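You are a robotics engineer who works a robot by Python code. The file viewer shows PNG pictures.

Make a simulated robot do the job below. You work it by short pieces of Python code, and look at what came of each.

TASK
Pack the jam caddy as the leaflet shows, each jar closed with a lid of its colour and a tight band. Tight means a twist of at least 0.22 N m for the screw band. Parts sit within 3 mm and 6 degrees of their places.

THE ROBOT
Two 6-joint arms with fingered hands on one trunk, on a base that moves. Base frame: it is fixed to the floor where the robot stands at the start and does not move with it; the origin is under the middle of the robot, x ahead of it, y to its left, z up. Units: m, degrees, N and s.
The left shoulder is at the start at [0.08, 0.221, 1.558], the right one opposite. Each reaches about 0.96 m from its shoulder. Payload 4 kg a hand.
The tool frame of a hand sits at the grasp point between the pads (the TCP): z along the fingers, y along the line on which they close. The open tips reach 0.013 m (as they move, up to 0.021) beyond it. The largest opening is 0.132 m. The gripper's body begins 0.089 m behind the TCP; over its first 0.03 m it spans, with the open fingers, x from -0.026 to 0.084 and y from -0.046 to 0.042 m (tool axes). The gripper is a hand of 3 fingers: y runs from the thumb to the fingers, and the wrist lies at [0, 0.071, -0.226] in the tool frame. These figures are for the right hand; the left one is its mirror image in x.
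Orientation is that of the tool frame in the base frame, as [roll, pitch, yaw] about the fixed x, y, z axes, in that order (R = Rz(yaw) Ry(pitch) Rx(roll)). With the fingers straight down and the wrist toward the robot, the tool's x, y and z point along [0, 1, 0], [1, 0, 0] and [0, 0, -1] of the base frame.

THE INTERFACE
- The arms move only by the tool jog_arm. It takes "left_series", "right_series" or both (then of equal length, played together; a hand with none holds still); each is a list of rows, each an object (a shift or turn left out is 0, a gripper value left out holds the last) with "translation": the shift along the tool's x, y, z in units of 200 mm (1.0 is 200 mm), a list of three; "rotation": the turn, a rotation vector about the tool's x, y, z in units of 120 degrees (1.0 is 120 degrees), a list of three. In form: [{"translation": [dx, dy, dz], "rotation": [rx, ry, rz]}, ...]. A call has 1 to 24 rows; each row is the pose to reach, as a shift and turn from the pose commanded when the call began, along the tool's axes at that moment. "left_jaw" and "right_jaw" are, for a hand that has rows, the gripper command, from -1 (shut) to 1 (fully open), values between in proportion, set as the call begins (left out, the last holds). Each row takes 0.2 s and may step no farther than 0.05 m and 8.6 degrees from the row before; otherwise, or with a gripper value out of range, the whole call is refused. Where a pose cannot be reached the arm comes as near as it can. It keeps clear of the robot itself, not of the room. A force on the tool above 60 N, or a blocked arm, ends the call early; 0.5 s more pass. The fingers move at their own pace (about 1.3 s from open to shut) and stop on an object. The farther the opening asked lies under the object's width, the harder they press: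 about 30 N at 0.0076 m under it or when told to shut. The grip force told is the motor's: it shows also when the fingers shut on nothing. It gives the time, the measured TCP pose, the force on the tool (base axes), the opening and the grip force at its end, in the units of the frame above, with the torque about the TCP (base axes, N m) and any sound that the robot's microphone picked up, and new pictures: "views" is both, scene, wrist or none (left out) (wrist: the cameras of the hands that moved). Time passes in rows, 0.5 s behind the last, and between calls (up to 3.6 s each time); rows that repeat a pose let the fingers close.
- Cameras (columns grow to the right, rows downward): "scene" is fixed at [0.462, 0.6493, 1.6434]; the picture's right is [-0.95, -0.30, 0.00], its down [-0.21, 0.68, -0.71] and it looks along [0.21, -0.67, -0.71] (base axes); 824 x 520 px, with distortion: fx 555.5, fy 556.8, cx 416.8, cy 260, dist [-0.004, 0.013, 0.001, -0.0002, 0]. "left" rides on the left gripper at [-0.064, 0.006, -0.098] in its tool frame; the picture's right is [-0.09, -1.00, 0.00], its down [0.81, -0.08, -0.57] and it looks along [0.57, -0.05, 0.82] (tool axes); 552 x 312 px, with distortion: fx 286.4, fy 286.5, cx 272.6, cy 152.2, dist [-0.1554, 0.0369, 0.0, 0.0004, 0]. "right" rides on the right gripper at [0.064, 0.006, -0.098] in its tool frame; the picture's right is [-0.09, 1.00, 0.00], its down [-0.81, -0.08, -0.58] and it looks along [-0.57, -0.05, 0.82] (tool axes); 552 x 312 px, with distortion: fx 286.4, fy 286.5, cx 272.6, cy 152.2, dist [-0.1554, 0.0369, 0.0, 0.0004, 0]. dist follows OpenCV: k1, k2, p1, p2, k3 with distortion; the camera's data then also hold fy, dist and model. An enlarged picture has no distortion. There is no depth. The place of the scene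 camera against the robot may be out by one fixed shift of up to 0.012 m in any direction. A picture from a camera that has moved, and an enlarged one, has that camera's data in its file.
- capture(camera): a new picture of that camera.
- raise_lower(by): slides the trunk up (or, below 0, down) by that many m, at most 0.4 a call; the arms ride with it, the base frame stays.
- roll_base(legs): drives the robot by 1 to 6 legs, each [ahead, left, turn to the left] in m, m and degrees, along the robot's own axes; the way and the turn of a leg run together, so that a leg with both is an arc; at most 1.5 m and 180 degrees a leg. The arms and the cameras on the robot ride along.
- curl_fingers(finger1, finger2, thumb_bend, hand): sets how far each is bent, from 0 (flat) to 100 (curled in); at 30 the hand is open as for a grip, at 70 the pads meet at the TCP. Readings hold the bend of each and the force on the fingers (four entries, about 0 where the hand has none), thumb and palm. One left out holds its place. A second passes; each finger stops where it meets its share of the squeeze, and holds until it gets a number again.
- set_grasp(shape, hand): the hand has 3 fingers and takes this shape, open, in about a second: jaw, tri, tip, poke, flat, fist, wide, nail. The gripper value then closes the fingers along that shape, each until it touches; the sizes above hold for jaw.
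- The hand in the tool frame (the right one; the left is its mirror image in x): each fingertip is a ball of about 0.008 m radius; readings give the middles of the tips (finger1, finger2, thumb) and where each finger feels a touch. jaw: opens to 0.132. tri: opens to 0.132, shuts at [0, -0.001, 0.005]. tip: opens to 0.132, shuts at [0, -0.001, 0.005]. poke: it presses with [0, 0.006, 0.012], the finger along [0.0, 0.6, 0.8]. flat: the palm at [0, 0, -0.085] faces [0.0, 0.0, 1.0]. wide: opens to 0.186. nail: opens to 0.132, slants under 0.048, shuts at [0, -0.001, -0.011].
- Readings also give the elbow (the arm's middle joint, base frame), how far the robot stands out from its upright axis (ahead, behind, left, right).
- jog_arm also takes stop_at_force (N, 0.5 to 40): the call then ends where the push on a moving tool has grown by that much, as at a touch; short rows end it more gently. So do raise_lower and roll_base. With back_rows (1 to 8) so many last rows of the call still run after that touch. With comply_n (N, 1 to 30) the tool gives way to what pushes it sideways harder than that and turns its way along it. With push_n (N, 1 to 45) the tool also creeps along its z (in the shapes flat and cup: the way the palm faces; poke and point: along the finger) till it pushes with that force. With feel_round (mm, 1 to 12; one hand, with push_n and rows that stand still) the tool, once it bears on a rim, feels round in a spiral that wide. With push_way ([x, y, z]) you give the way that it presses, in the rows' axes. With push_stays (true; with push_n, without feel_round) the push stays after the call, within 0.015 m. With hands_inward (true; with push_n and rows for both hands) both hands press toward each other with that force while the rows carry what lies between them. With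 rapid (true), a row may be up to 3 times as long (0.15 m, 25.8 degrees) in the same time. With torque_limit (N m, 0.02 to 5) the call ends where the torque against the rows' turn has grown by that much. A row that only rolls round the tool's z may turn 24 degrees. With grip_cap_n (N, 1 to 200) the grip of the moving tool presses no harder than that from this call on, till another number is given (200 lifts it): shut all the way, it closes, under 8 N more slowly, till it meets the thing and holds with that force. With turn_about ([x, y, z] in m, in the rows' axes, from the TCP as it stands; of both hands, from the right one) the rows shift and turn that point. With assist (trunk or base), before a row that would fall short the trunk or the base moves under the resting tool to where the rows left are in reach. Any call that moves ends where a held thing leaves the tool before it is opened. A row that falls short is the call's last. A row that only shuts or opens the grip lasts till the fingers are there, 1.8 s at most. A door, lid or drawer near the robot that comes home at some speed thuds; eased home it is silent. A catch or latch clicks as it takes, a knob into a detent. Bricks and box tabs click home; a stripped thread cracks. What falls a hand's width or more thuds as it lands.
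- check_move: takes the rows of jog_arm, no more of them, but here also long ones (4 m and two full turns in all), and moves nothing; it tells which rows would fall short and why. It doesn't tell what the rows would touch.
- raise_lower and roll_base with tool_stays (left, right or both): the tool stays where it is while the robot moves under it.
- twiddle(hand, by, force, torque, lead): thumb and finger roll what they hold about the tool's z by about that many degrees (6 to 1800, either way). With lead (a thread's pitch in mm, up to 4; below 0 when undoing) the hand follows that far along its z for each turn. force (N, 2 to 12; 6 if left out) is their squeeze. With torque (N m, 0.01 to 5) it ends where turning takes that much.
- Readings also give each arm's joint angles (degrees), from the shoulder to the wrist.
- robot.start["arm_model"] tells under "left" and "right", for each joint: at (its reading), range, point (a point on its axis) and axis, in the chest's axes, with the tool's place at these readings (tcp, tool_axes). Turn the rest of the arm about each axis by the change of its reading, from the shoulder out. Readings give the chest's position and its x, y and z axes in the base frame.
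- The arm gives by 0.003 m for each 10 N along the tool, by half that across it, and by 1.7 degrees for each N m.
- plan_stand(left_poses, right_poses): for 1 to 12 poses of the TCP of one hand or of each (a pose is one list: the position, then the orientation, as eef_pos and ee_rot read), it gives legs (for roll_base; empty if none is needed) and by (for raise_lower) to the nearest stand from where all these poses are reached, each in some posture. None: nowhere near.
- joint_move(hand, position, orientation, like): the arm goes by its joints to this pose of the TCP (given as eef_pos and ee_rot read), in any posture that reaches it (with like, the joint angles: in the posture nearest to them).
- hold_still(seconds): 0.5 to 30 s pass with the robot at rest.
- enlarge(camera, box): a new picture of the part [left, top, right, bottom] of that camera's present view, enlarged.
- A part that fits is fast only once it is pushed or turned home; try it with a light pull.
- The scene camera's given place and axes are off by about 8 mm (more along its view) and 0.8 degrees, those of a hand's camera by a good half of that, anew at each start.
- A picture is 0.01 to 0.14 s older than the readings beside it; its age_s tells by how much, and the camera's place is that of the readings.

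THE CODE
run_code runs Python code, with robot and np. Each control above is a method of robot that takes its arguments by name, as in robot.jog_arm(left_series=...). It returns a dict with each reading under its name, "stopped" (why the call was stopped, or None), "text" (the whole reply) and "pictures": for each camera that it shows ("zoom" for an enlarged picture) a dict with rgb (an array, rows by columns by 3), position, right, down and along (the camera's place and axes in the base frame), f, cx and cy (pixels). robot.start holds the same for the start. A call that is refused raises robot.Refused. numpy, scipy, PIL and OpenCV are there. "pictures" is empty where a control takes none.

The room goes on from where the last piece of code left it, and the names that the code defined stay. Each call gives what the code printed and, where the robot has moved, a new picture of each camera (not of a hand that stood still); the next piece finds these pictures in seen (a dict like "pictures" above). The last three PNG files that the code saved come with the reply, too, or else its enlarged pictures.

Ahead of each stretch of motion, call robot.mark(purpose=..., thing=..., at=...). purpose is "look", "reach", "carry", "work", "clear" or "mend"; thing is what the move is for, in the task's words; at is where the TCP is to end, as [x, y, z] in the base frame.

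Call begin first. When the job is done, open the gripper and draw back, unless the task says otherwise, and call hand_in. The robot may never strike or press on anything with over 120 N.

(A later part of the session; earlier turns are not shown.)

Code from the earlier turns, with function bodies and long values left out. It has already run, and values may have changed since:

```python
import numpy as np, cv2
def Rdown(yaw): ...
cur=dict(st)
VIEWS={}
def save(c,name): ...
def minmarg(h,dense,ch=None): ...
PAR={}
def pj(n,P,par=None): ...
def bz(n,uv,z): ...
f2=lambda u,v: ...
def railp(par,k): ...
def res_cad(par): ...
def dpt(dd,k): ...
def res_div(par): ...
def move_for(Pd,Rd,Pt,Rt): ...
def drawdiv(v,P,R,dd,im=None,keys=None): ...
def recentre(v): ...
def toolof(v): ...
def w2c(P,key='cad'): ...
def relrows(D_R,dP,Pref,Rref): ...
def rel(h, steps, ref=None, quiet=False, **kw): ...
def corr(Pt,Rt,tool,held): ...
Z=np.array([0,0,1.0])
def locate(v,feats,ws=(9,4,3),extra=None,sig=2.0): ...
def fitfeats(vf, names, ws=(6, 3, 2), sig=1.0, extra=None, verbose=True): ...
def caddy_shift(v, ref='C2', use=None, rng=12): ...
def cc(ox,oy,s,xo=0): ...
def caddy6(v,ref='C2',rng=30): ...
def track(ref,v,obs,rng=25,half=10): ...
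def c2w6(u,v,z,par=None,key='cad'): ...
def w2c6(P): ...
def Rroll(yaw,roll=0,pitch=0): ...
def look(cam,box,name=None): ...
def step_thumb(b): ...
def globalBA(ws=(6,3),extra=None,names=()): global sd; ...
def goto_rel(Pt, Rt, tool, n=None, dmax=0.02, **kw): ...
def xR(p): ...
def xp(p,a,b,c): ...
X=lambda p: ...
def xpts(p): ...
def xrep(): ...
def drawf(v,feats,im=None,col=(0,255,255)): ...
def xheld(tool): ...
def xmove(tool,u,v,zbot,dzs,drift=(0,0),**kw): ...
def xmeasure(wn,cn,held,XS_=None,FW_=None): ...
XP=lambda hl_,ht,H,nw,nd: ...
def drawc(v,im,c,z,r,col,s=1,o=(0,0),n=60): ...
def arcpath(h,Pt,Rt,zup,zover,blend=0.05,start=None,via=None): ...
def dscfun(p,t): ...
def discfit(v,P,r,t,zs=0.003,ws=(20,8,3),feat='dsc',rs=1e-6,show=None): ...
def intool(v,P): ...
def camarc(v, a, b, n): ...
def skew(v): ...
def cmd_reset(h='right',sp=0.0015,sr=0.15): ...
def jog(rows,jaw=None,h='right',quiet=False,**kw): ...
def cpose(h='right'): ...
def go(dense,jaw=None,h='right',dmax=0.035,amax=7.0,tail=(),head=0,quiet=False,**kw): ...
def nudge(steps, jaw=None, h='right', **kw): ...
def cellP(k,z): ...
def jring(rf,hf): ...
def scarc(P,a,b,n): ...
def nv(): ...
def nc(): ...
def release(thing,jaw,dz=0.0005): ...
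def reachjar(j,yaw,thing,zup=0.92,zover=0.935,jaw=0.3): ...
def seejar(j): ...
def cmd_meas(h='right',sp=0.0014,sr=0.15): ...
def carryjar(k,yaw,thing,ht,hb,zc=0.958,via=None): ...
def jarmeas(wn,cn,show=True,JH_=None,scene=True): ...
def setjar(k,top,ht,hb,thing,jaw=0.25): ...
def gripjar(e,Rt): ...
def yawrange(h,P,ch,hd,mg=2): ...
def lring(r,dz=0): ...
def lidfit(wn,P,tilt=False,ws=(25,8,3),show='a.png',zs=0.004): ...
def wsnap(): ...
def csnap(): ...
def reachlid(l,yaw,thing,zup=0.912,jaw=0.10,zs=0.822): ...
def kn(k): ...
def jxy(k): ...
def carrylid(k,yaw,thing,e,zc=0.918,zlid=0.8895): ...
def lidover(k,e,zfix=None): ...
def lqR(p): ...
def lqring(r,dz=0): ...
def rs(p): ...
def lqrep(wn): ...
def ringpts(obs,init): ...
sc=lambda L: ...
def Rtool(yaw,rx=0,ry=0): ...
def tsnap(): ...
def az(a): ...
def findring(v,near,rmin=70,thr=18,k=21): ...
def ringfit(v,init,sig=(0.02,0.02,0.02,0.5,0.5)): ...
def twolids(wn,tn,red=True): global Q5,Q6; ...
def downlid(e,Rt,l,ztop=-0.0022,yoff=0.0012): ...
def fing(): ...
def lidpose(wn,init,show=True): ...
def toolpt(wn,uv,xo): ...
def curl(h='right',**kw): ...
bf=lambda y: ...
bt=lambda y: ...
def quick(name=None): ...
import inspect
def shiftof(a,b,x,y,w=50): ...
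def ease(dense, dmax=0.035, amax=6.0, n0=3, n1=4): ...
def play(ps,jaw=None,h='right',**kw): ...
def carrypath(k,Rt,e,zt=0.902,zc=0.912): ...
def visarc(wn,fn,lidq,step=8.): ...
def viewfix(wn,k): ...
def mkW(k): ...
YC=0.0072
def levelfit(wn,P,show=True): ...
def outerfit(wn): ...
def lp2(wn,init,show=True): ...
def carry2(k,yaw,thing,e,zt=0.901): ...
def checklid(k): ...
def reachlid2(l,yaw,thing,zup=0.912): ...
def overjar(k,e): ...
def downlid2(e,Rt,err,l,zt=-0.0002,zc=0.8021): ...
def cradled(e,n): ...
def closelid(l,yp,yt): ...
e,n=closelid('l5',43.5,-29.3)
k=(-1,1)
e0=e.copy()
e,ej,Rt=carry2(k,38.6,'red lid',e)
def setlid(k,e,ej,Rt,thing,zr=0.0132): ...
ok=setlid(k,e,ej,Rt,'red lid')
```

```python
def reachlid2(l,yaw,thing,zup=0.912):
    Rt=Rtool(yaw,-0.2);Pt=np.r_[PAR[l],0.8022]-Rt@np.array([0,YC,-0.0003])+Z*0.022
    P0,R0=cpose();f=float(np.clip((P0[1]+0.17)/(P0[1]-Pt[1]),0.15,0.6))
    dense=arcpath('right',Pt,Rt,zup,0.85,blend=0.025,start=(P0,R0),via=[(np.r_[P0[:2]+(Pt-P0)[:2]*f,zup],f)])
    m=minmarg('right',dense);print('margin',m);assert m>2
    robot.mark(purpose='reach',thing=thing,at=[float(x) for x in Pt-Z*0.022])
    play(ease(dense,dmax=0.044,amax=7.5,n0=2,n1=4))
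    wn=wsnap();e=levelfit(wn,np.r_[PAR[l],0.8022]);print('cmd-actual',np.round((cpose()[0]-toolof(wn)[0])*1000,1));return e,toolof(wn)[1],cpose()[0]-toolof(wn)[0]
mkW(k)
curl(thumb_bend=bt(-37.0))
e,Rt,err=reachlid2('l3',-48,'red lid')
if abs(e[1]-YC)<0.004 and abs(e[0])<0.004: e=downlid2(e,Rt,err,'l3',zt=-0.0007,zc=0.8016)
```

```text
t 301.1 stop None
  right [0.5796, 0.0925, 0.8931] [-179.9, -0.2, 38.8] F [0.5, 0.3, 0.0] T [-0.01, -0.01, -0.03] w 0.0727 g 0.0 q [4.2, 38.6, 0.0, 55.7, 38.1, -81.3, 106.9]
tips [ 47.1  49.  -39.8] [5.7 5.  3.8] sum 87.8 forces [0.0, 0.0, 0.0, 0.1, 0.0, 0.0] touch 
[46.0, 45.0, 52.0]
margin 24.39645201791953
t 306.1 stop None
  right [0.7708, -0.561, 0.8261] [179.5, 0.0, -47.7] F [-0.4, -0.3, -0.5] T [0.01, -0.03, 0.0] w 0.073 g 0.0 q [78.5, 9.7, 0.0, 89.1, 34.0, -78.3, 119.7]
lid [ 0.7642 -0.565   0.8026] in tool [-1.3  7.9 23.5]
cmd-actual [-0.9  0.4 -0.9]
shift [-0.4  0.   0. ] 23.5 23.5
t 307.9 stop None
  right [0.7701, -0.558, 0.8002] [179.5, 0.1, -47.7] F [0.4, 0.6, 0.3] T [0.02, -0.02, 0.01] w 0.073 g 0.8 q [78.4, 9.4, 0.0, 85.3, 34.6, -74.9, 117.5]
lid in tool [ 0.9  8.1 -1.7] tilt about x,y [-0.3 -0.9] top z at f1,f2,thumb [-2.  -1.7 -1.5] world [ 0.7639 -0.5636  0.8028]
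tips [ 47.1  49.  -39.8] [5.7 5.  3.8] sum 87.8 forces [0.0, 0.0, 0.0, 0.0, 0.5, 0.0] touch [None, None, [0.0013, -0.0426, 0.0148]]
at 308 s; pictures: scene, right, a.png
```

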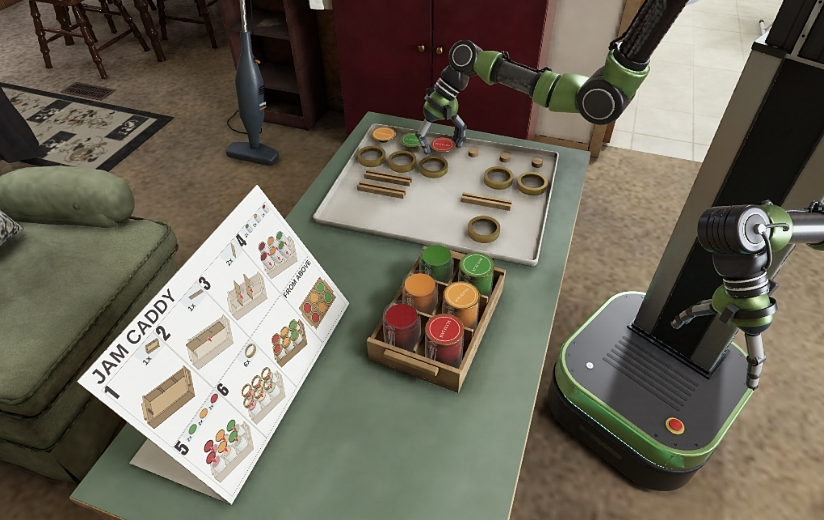

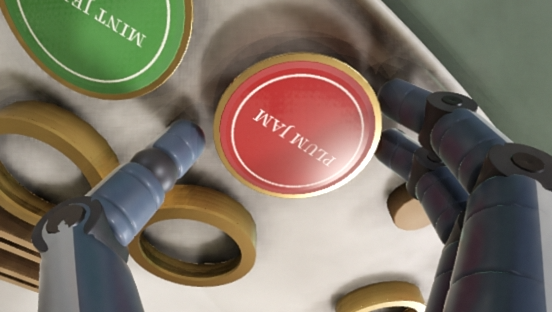

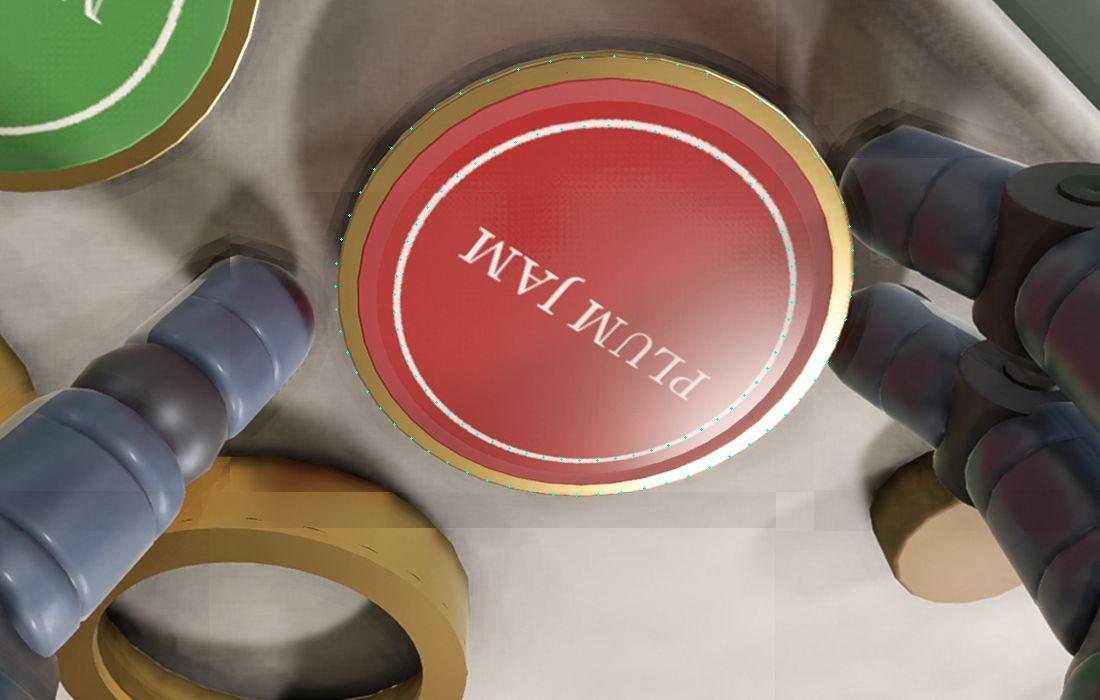

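```python
nudge([Z*0.0011])
wn=wsnap();e,n=lp2(wn,np.r_[PAR['l3'],0.8022,0,0]);fing()
if -0.001<e[2]<0.0002 and max(cur['right_finger forces'])<0.3: e,n=closelid('l3',45.7,-32.0)
```

```text
t 308.4 stop None
  right [0.7701, -0.5574, 0.8015] [179.5, 0.0, -47.7] F [-0.5, -0.2, -0.3] T [-0.01, 0.0, 0.0] w 0.0731 g 0.1 q [78.3, 9.4, 0.0, 85.5, 34.5, -74.9, 117.7]
lid in tool [ 1.5  8.9 -0.6] tilt about x,y [0.4 0.4] top z at f1,f2,thumb [-0.3 -0.4 -0.8] world [ 0.7632 -0.5648  0.8027]
tips [ 47.1  49.  -39.8] [5.7 5.  3.8] sum 87.8 forces [0.0, 0.1, 0.1, 0.1, 0.1, 0.0] touch 
t 309.2 stop None
  right [0.77, -0.5571, 0.8015] [179.5, 0.1, -47.7] F [-0.7, 0.1, -0.2] T [-0.03, 0.01, 0.0] w 0.0661 g 0.0 q [78.3, 9.4, 0.0, 85.5, 34.5, -74.9, 117.7]
tips [ 45.3  46.9 -34.1] [5.2 5.  4.1] sum 80.2 forces [0.0, 0.0, 0.1, 0.0, 0.1, 0.0] touch 
[47.0, 47.0, 55.0]
lid in tool [ 2.   8.1 -1.3] tilt about x,y [ 0.5 -0.4] top z at f1,f2,thumb [-1.1 -1.  -1.5] world [ 0.7641 -0.5644  0.8034]
at 309 s; pictures: scene, right, a.png
```

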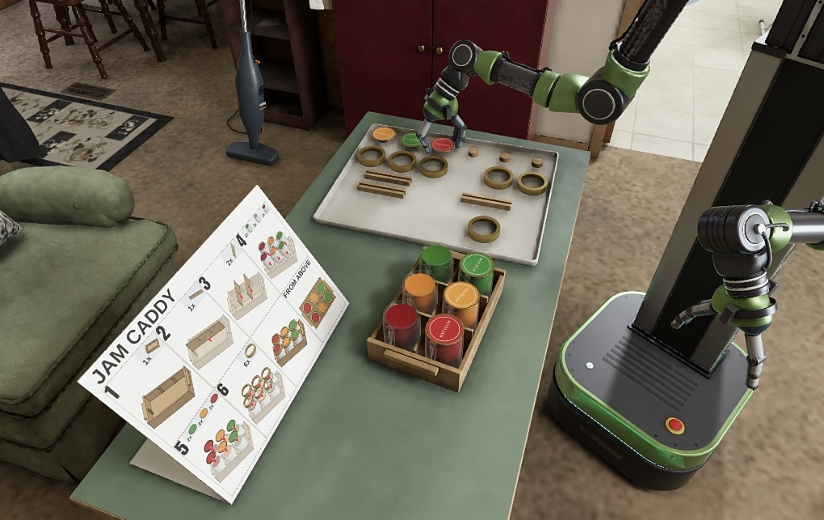

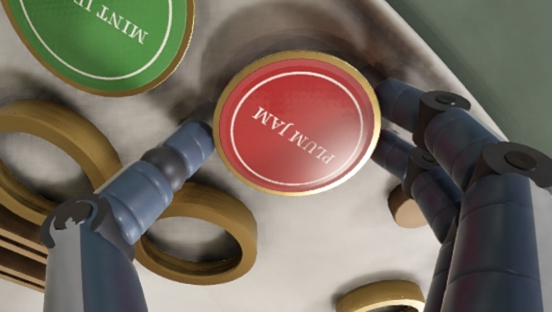

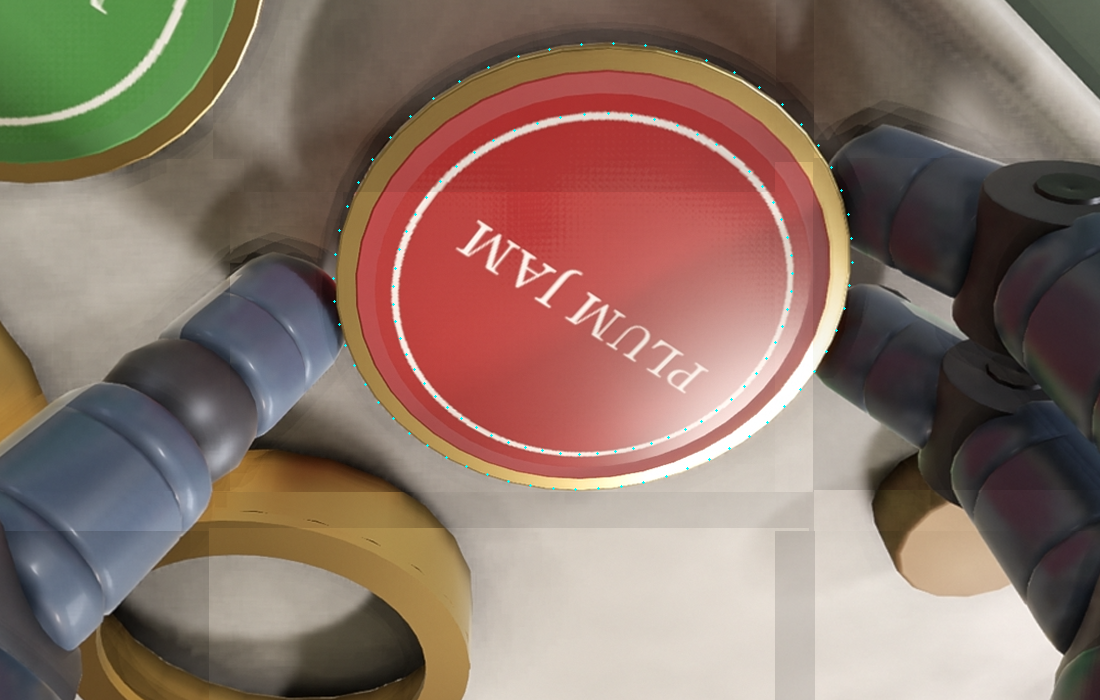

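```python
def closelid(l,yp,yt,dx=0):
    curl(finger1=bf(yp+dx*0.28),finger2=bf(yp-dx*0.28),thumb_bend=bt(yt))
    robot.capture(camera='right')
    wn=wsnap();return lp2(wn,np.r_[PAR[l],0.804,0,0])
e,n=closelid('l3',43.7,-29.6,dx=1.7);print(cradled(e,n),cur['right_width'])
```

```text
t 310.1 stop None
  right [0.7701, -0.5572, 0.8015] [179.5, 0.0, -47.7] F [-0.1, -0.8, -0.6] T [0.0, -0.03, 0.02] w 0.0615 g 0.4 q [78.3, 9.4, 0.0, 85.5, 34.5, -74.9, 117.7]
tips [ 44.4  44.8 -31.4] [5.1 5.4 3.8] sum 76.0 forces [0.1, 0.0, 0.0, 0.0, 0.1, 0.0] touch 
[48.0, 48.0, 57.0]
lid in tool [ 1.4  9.8 -3.7] tilt about x,y [-5.2 -1.1] top z at f1,f2,thumb [-6.7 -6.3 -0.6] world [ 0.7625 -0.5651  0.8058]
thumb to lid centre 41.2
True 0.0615
at 310 s; pictures: scene, right, a.png
```

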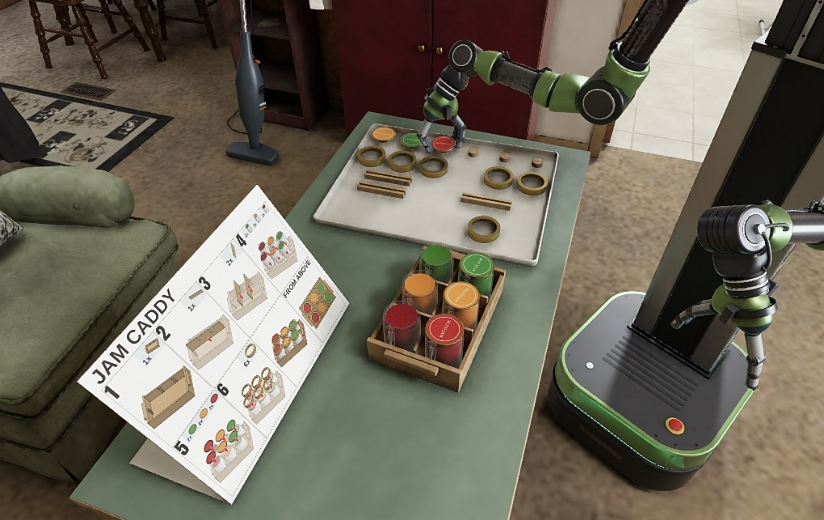

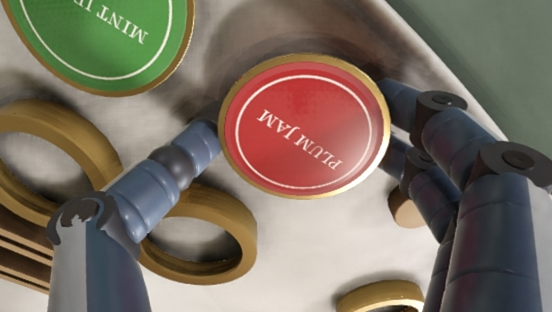

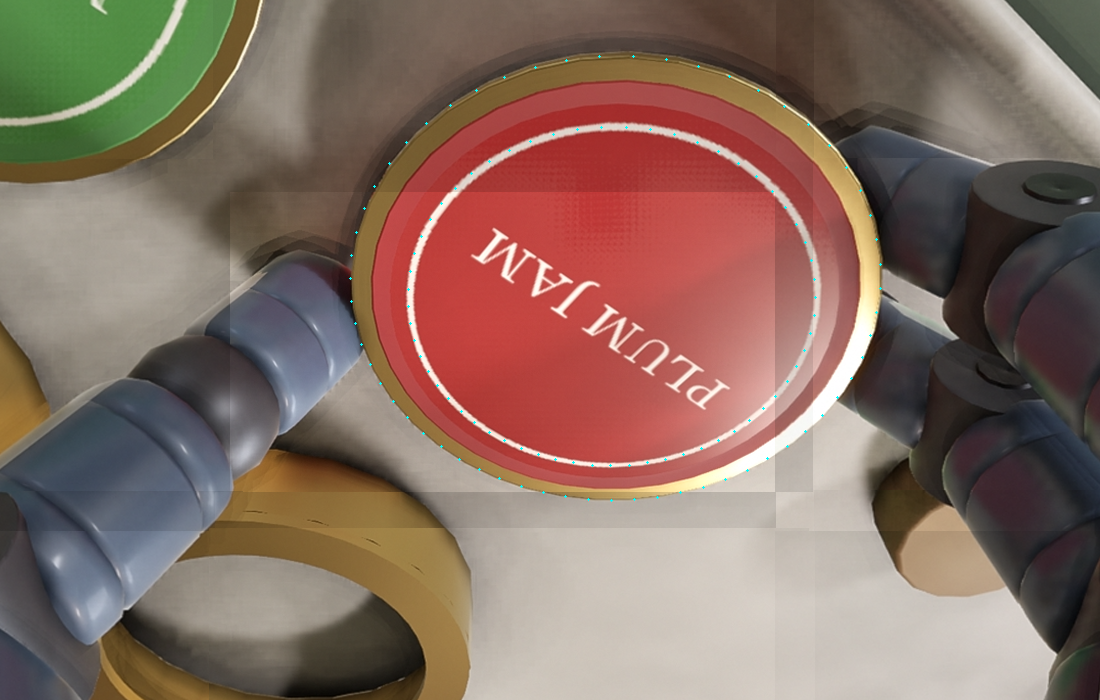

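```python
def carry2(k,yaw,thing,e,zt=0.901):
    dense,Pt=carrypath(k,Rdown(yaw),np.r_[e[0]*0.8,e[1]-0.0003,0],zt=zt);ps=ease(dense,dmax=0.038)
    robot.mark(purpose='carry',thing=thing,at=[float(x) for x in np.r_[Pt[:2],0.893]])
    print(len(ps),'rows');r=play(ps);fing()
    return overjar(k,e)
k=(1,1);e0=e.copy();e,ej,Rt=carry2(k,36,'red lid',e)
if np.linalg.norm(e-e0)<0.002 and np.linalg.norm((ej-e)[:2])<0.003:
    ok=setlid(k,e,ej,Rt,'red lid',zr=0.0138);print(ok)
```

```text
margin 24.99618480227329
22 rows
t 315.4 stop None
  right [0.6615, 0.0827, 0.9014] [179.9, -0.1, 36.0] F [-0.2, -0.1, 0.7] T [0.04, 0.0, 0.0] w 0.0616 g 0.3 q [10.7, 48.1, 0.0, 39.8, 39.1, -78.8, 99.9]
tips [ 44.4  44.8 -31.4] [5.1 5.4 3.8] sum 76.0 forces [0.1, 0.0, 0.0, 0.2, 0.1, 0.1] touch 
fit n 100 med 0.49 {}
lid in tool [ 2.1 10.1 -4.3] tilt about x,y [-4.3 -1. ] top z at f1,f2,thumb [-6.8 -6.4 -1.8] world [0.6696 0.0753 0.9053]
jar mouth in tool [-0.4  9.9 20.5] verr [ 0.2  0.5 -0.9] ['WJ-11', 'J10', 'WJ-10', 'WJ-1-1'] cmd-actual in tool [-0.6  0.1  0.4]
shift [-1.  -0.6 -0. ] 6.7
t 316.3 stop None
  right [0.66, 0.0805, 0.8945] [179.8, -0.1, 36.0] F [-0.6, 0.9, -0.4] T [-0.02, -0.03, 0.01] w 0.0616 g 0.0 q [10.6, 47.5, 0.0, 39.8, 39.2, -78.3, 99.6]
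fit n 96 med 0.48 {}
lid in tool [ 1.9 10.2 -4. ] tilt about x,y [-4.1 -0.7] top z at f1,f2,thumb [-6.3 -6.1 -1.6] world [0.6672 0.0732 0.8982]
jar mouth in tool [ 2.7  9.8 13.7] verr [ 0.9  0.  -0.5] ['WJ-11', 'J10', 'WJ-10', 'WJ-1-1'] cmd-actual in tool [ 1.1 -0.   0.1]
t 317.1 stop None
  right [0.66, 0.0805, 0.8945] [179.9, -0.1, 36.0] F [1.0, 0.2, -0.6] T [0.02, -0.01, 0.0] w 0.066 g 0.1 q [10.6, 47.5, 0.0, 39.8, 39.2, -78.3, 99.6]
tips [ 48.5  49.1 -31.4] [6.4 5.2 3.8] sum 80.2 forces [0.1, 0.0, 0.0, 0.0, 0.0, 0.0] touch 
[45.0, 45.0, 57.0]
fit n 95 med 0.5 {}
fit n 84 med 0.29 {'lq': [0.04, 0.04, 0.1, 3.42, 3.63]}
lid off jar [-0.6 -0.6] z 0.8823 tilt [-0.3 -0.1]
True
at 317 s; pictures: scene, right, a.png, b.png
```

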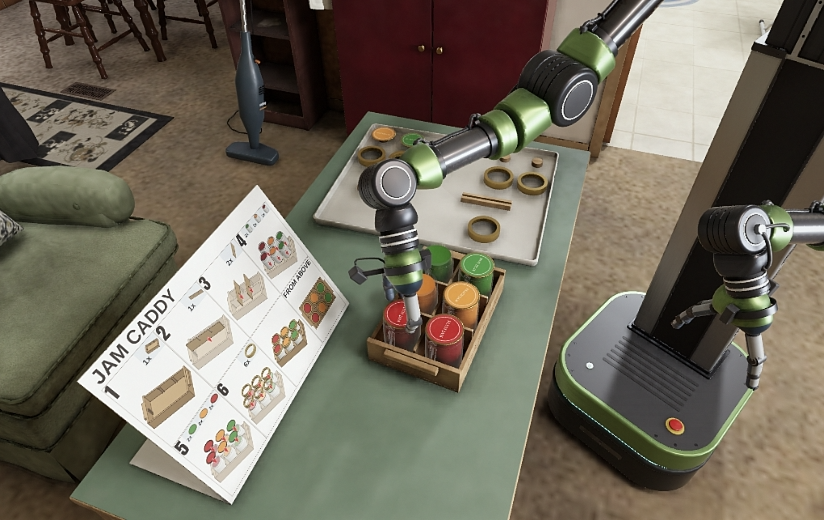

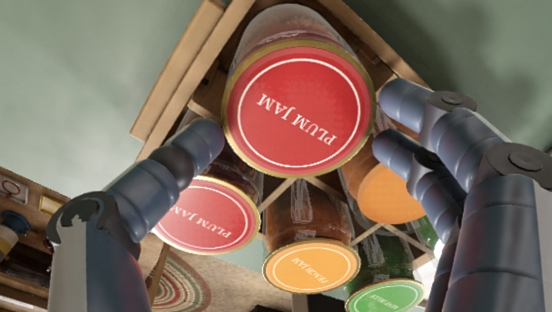

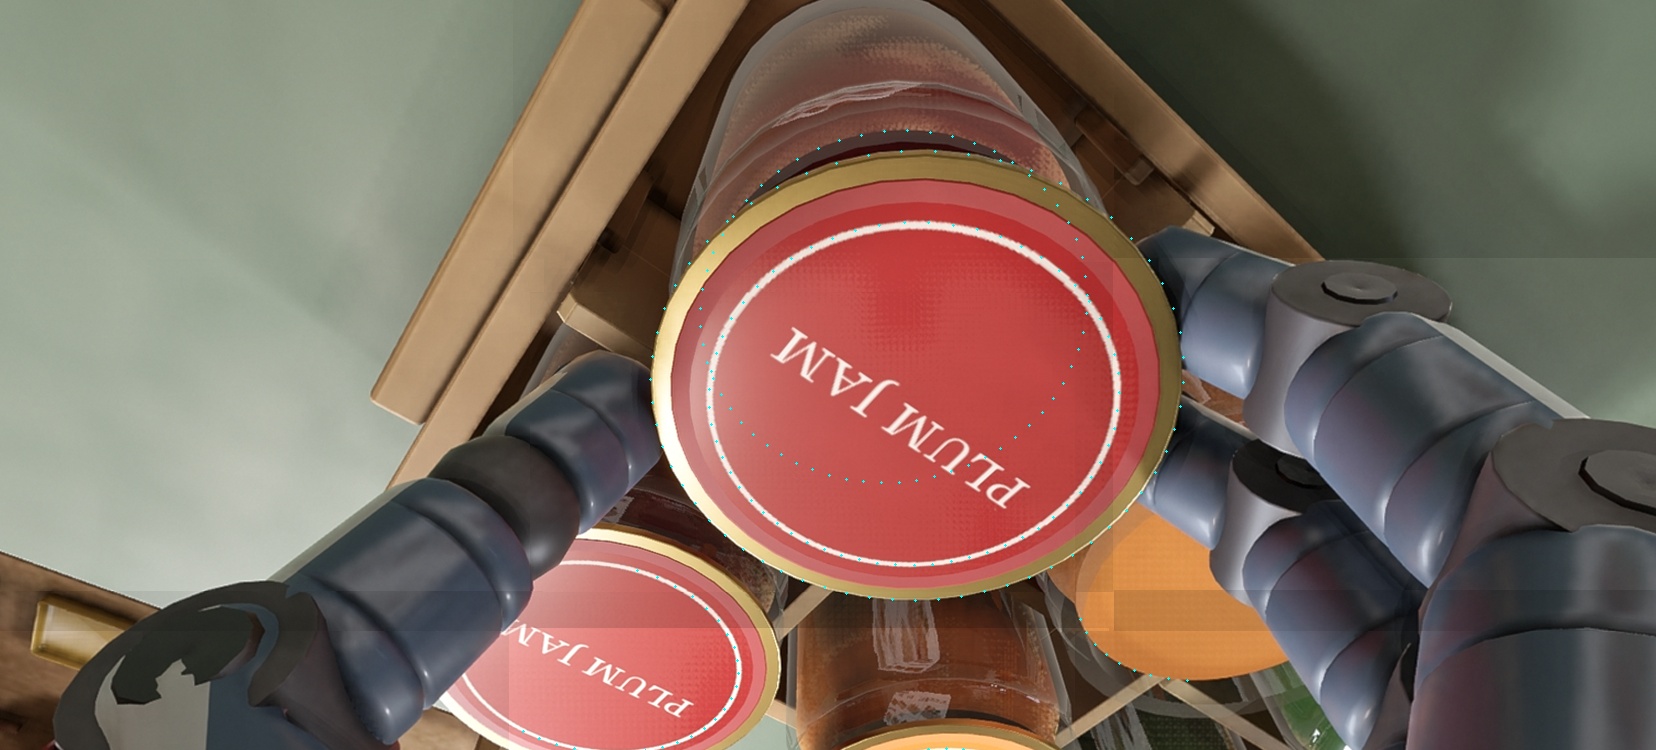

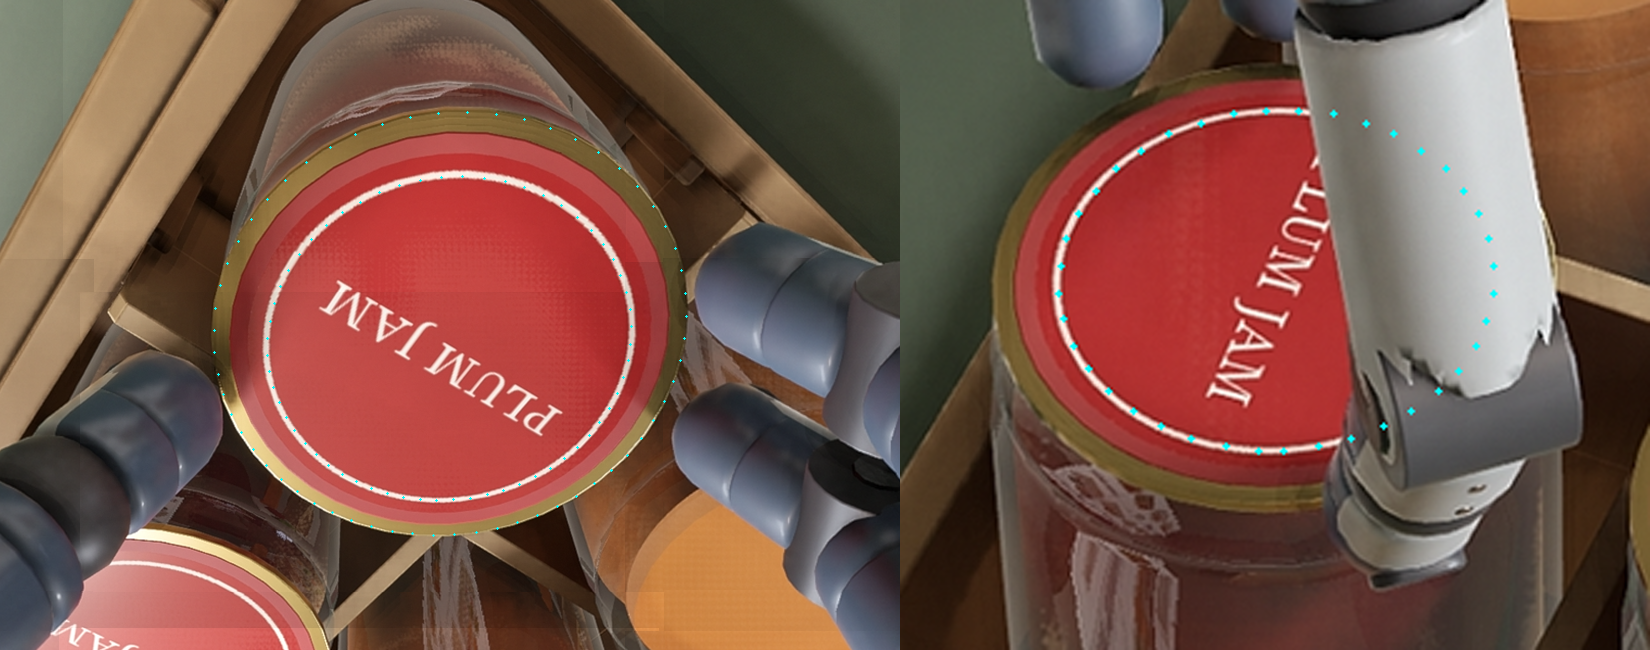

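```python
mkW(k)
curl(thumb_bend=bt(-36.8))
e,Rt,err=reachlid2('l2',-48,'green lid')
if abs(e[1]-YC)<0.004 and abs(e[0])<0.004:
    e=downlid2(e,Rt,err,'l2',zt=-0.0002,zc=0.8021)
    if -0.001<e[2]<0.0002 and max(cur['right_finger forces'])<0.3 and abs(e[1]-YC)<0.002: e,n=closelid('l2',45.7,-32.0,dx=e[0]*1000)
```

```text
t 318.0 stop None
  right [0.6601, 0.0806, 0.8945] [179.9, -0.1, 36.0] F [-0.2, -0.4, 0.6] T [-0.02, -0.02, -0.01] w 0.0736 g 0.0 q [10.6, 47.5, 0.0, 39.8, 39.2, -78.3, 99.6]
tips [ 48.5  49.1 -39.3] [6.4 5.2 4.1] sum 88.1 forces [0.0, 0.0, 0.0, 0.0, 0.0, 0.1] touch 
[45.0, 45.0, 52.0]
margin 25.90159987304017
t 323.4 stop None
  right [0.8534, -0.5587, 0.8231] [179.8, 0.0, -47.8] F [0.4, 0.0, -0.6] T [0.0, 0.03, 0.0] w 0.0739 g 0.0 q [75.8, 22.5, 0.0, 70.7, 34.2, -71.9, 118.9]
lid [ 0.8486 -0.5654  0.8022] in tool [ 1.2  7.7 20.7]
cmd-actual [-0.1  0.7  0.6]
shift [ 0.3 -1.   0. ] 21.3 21.3
t 325.1 stop None
  right [0.8528, -0.5586, 0.8014] [179.8, 0.1, -47.8] F [-0.2, -0.3, -1.0] T [0.0, -0.02, 0.0] w 0.0739 g 0.0 q [75.9, 22.7, 0.0, 67.0, 34.9, -69.1, 116.7]
lid in tool [ 1.7  6.5 -0.2] tilt about x,y [ 0.4 -0.4] top z at f1,f2,thumb [-0.1  0.1 -0.4] world [ 0.8486 -0.5643  0.8025]
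tips [ 48.5  49.1 -39.3] [6.4 5.2 4.1] sum 88.1 forces [0.0, 0.0, 0.0, 0.0, 0.0, 0.1] touch 
t 325.9 stop None
  right [0.8529, -0.5587, 0.8012] [179.8, 0.0, -47.8] F [0.3, 0.3, 0.4] T [0.01, -0.02, -0.01] w 0.0663 g 0.1 q [75.9, 22.7, 0.0, 67.0, 34.9, -69.0, 116.7]
tips [ 46.   46.4 -33.8] [4.9 5.2 4.2] sum 80.0 forces [0.1, 0.0, 0.1, 0.0, 0.0, 0.0] touch 
[47.0, 47.0, 55.0]
lid in tool [ 1.6  7.6 -0.4] tilt about x,y [ 0.3 -0.4] top z at f1,f2,thumb [-0.3 -0.2 -0.6] world [ 0.8479 -0.565   0.8026]
at 326 s; pictures: scene, right, a.png
```

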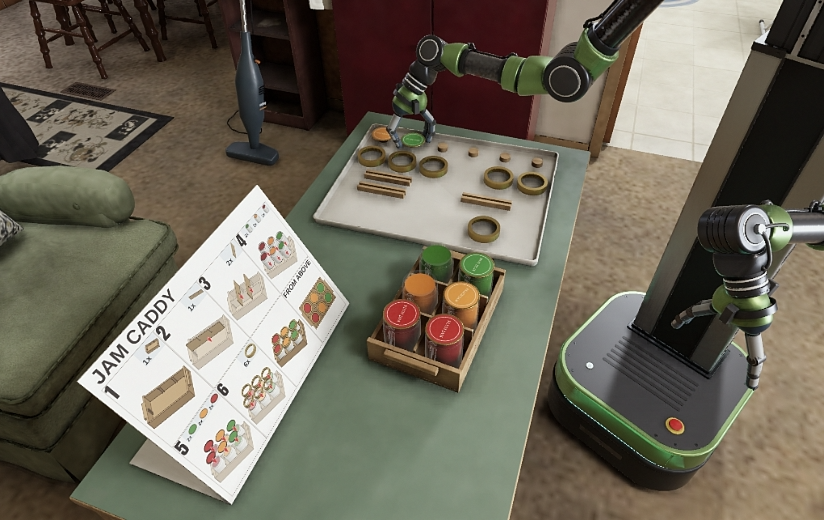

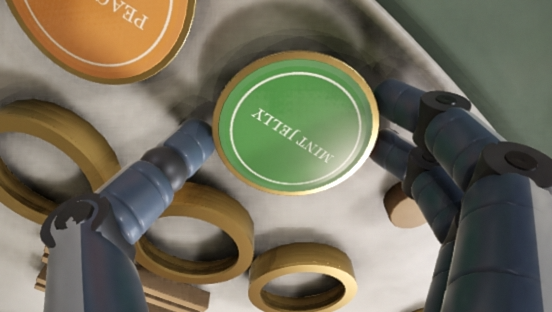

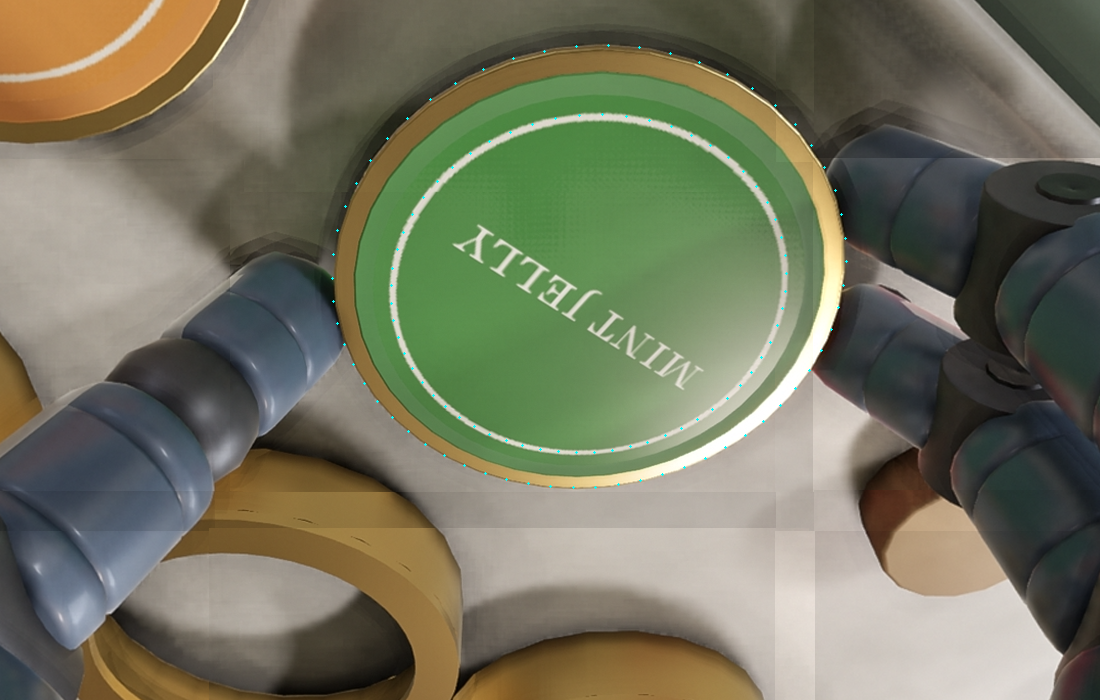

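```python
e,n=closelid('l2',43.7,-29.6,dx=e[0]*1000);print(cradled(e,n),cur['right_width'])
```

```text
t 326.8 stop None
  right [0.8529, -0.5587, 0.8012] [179.8, 0.0, -47.8] F [-0.4, 0.3, 0.0] T [0.01, -0.01, 0.01] w 0.0617 g 0.0 q [75.9, 22.7, 0.0, 67.0, 34.9, -69.0, 116.7]
tips [ 45.8  45.1 -31. ] [5.  5.3 3.7] sum 76.4 forces [0.1, 0.1, 0.0, 0.1, 0.1, 0.1] touch 
[48.0, 48.0, 57.0]
lid in tool [ 1.   9.9 -3.4] tilt about x,y [-6.2  0.3] top z at f1,f2,thumb [-6.7 -6.8  0.2] world [ 0.8458 -0.5661  0.8055]
thumb to lid centre 40.9
False 0.0617
at 327 s; pictures: scene, right, a.png
```

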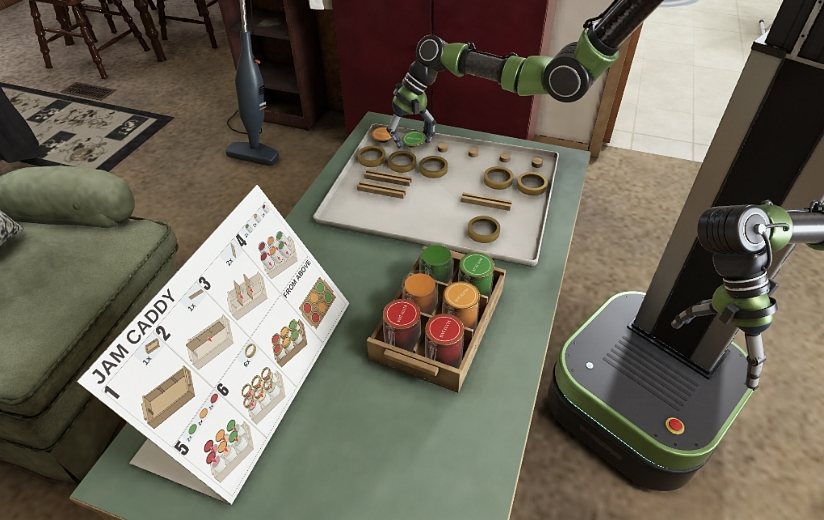

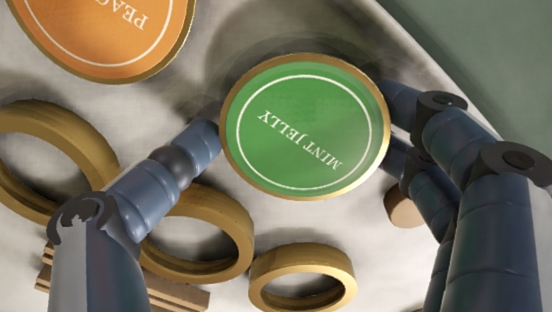

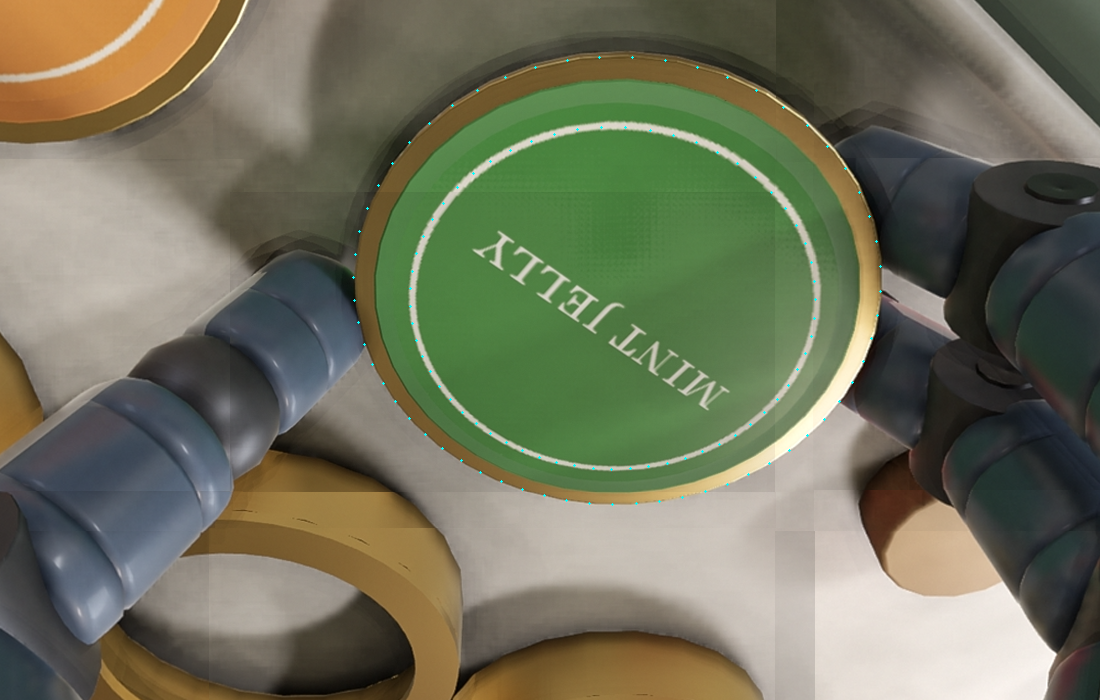

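```python
k=(1,-1);e0=e.copy();e,ej,Rt=carry2(k,34,'green lid',e)
if np.linalg.norm(e-e0)<0.002 and np.linalg.norm((ej-e)[:2])<0.003:
    ok=setlid(k,e,ej,Rt,'green lid',zr=0.0138);print(ok)
```

```text
margin 15.65975116766215
19 rows
t 331.1 stop None
  right [0.6419, -0.0823, 0.9018] [179.9, 0.0, 33.7] F [0.0, 0.5, -0.5] T [0.0, -0.05, -0.05] w 0.0615 g 0.4 q [20.6, 21.5, 0.0, 85.4, 40.0, -98.3, 106.2]
tips [ 45.8  45.1 -31. ] [5.  5.3 3.7] sum 76.4 forces [0.1, 0.0, 0.0, 0.1, 0.2, 0.0] touch 
fit n 50 med 0.48 {}
lid in tool [ 1.1 10.  -2.7] tilt about x,y [-5.4  1.6] top z at f1,f2,thumb [-5.4 -6.   0.4] world [ 0.6488 -0.09    0.9045]
jar mouth in tool [ 1.9  9.4 21.2] verr [0.  1.  0.2] ['J10', 'WJ-10', 'WJ-1-1'] cmd-actual in tool [ 1.  -0.5  0.3]
shift [ 0.   0.1 -0. ] 7.4
t 332.0 stop None
  right [0.6425, -0.0817, 0.8928] [179.9, 0.0, 33.7] F [0.0, -0.1, -0.5] T [-0.02, 0.0, 0.03] w 0.0615 g 0.5 q [20.5, 21.4, 0.0, 84.2, 39.9, -97.2, 105.5]
fit n 57 med 0.49 {}
lid in tool [ 1.  10.5 -2.9] tilt about x,y [-4.2  1.2] top z at f1,f2,thumb [-5.  -5.4 -0.5] world [ 0.6489 -0.0894  0.8964]
jar mouth in tool [ 1.4 10.5 13. ] verr [ 0.6  0.6 -0.6] ['J10', 'WJ-10', 'WJ-1-1'] cmd-actual in tool [ 0.6  0.4 -0.5]
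t 332.8 stop None
  right [0.6424, -0.0815, 0.8928] [179.9, 0.0, 33.7] F [-0.4, 0.8, 1.2] T [0.01, -0.04, 0.01] w 0.0657 g 0.0 q [20.5, 21.4, 0.0, 84.1, 39.9, -97.2, 105.5]
tips [ 49.7  49.2 -31. ] [5.4 5.9 3.7] sum 80.4 forces [0.0, 0.0, 0.1, 0.0, 0.1, 0.0] touch 
[45.0, 45.0, 57.0]
fit n 54 med 0.51 {}
fit n 86 med 0.27 {'lq': [0.05, 0.04, 0.1, 3.29, 3.39]}
lid off jar [-0.5  1. ] z 0.8831 tilt [0.4 0.6]
True
at 333 s; pictures: scene, right, a.png, b.png
```

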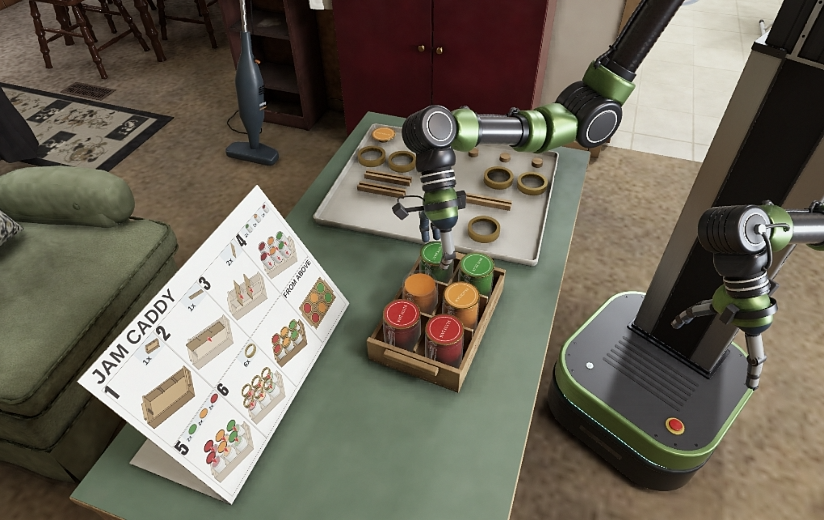

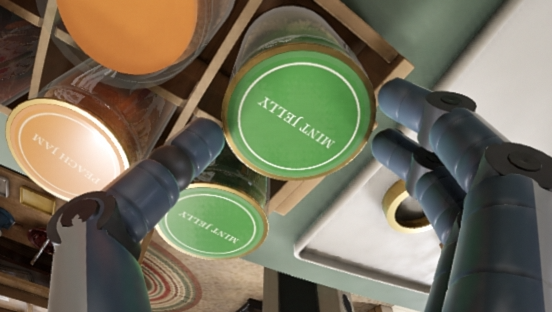

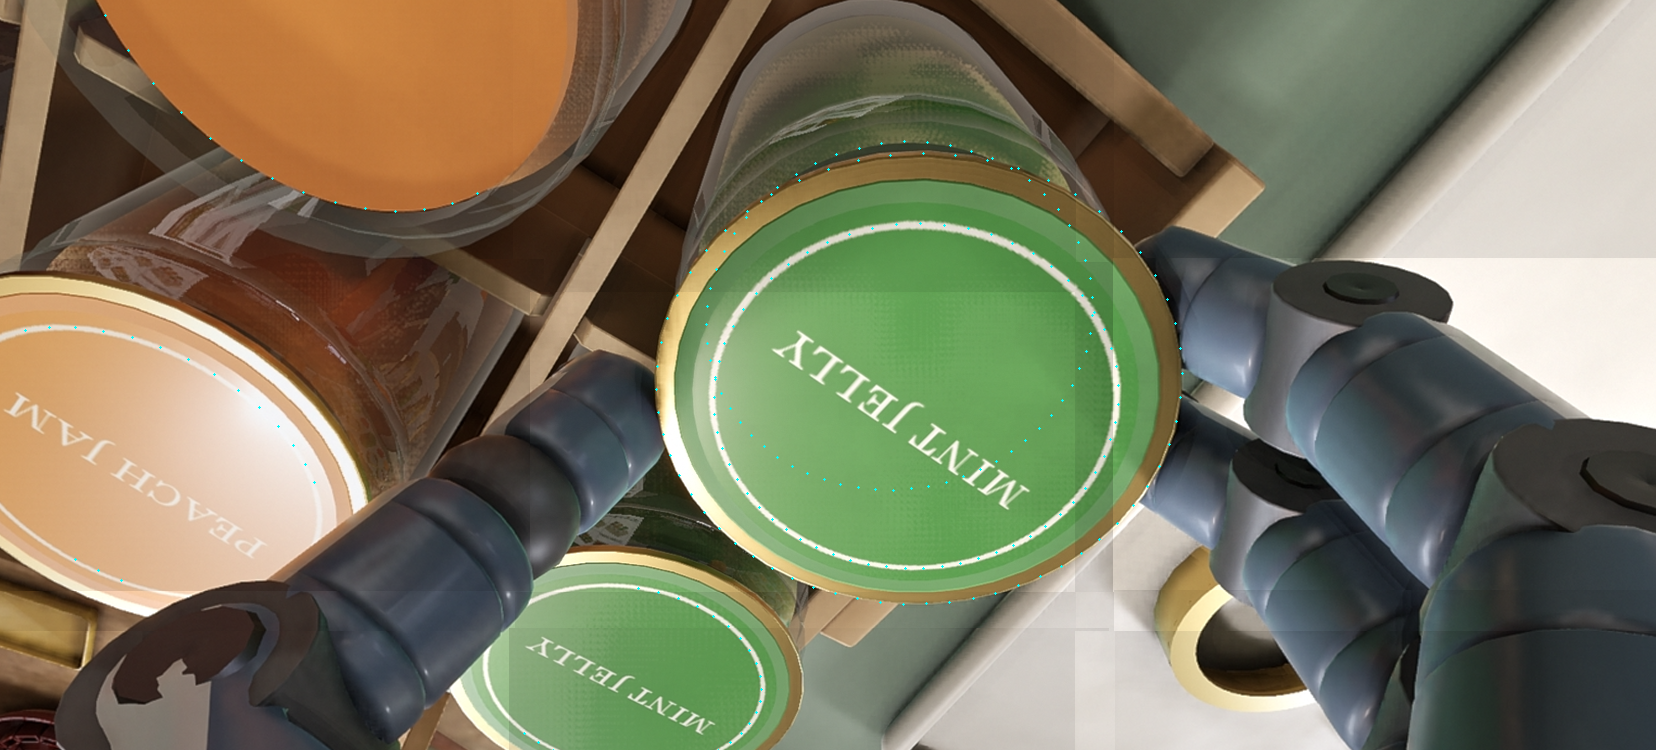

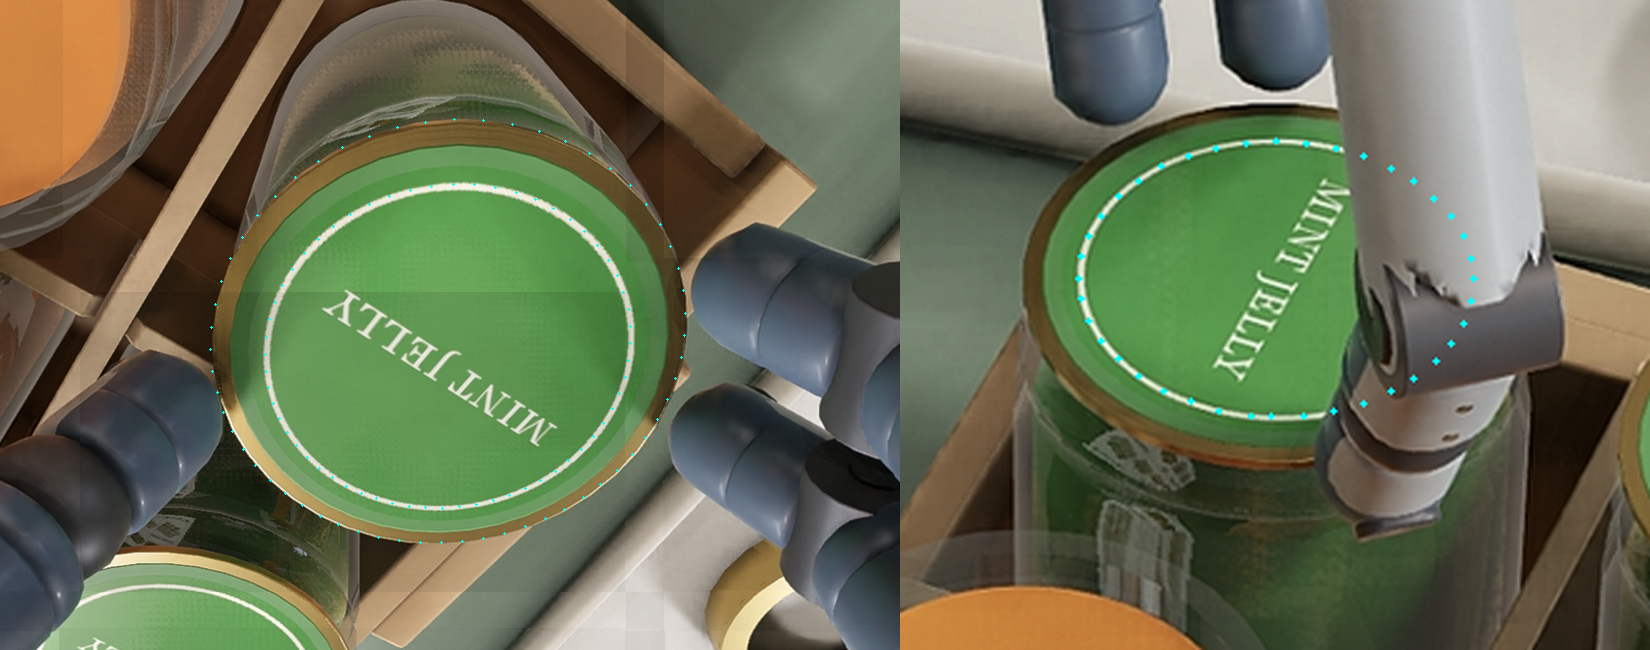

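```python
mkW(k)
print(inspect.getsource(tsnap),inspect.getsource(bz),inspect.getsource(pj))
tn=tsnap();im=VIEWS[tn]['rgb'];print(im.shape)
u=pj(tn,np.r_[PAR['l1'],0.802]).astype(int);print(u)
x0,y0=max(u[0]-170,0),max(u[1]-100,0)
a=im.copy()
for X in (0.975,0.985,0.995):
    for Y in np.arange(-0.62,-0.40,0.02):
        q=pj(tn,np.array([X,Y,0.798]));cv2.circle(a,(int(round(q[0])),int(round(q[1]))),1,(255,0,0),-1)
for Y in (-0.6168,-0.6268):
    for X in np.arange(0.80,0.99,0.02):
        q=pj(tn,np.array([X,Y,0.798]));cv2.circle(a,(int(round(q[0])),int(round(q[1]))),1,(0,0,255),-1)
save(cv2.resize(a[y0:y0+260,x0:x0+400],None,fx=4,fy=4,interpolation=cv2.INTER_CUBIC),'a.png')
```

```text
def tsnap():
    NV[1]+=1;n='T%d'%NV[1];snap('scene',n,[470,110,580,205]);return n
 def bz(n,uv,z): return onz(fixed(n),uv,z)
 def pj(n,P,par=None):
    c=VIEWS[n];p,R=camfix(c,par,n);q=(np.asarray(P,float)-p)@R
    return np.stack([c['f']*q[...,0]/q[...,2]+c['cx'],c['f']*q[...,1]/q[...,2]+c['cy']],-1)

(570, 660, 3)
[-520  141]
at 333 s; pictures: a.png
```

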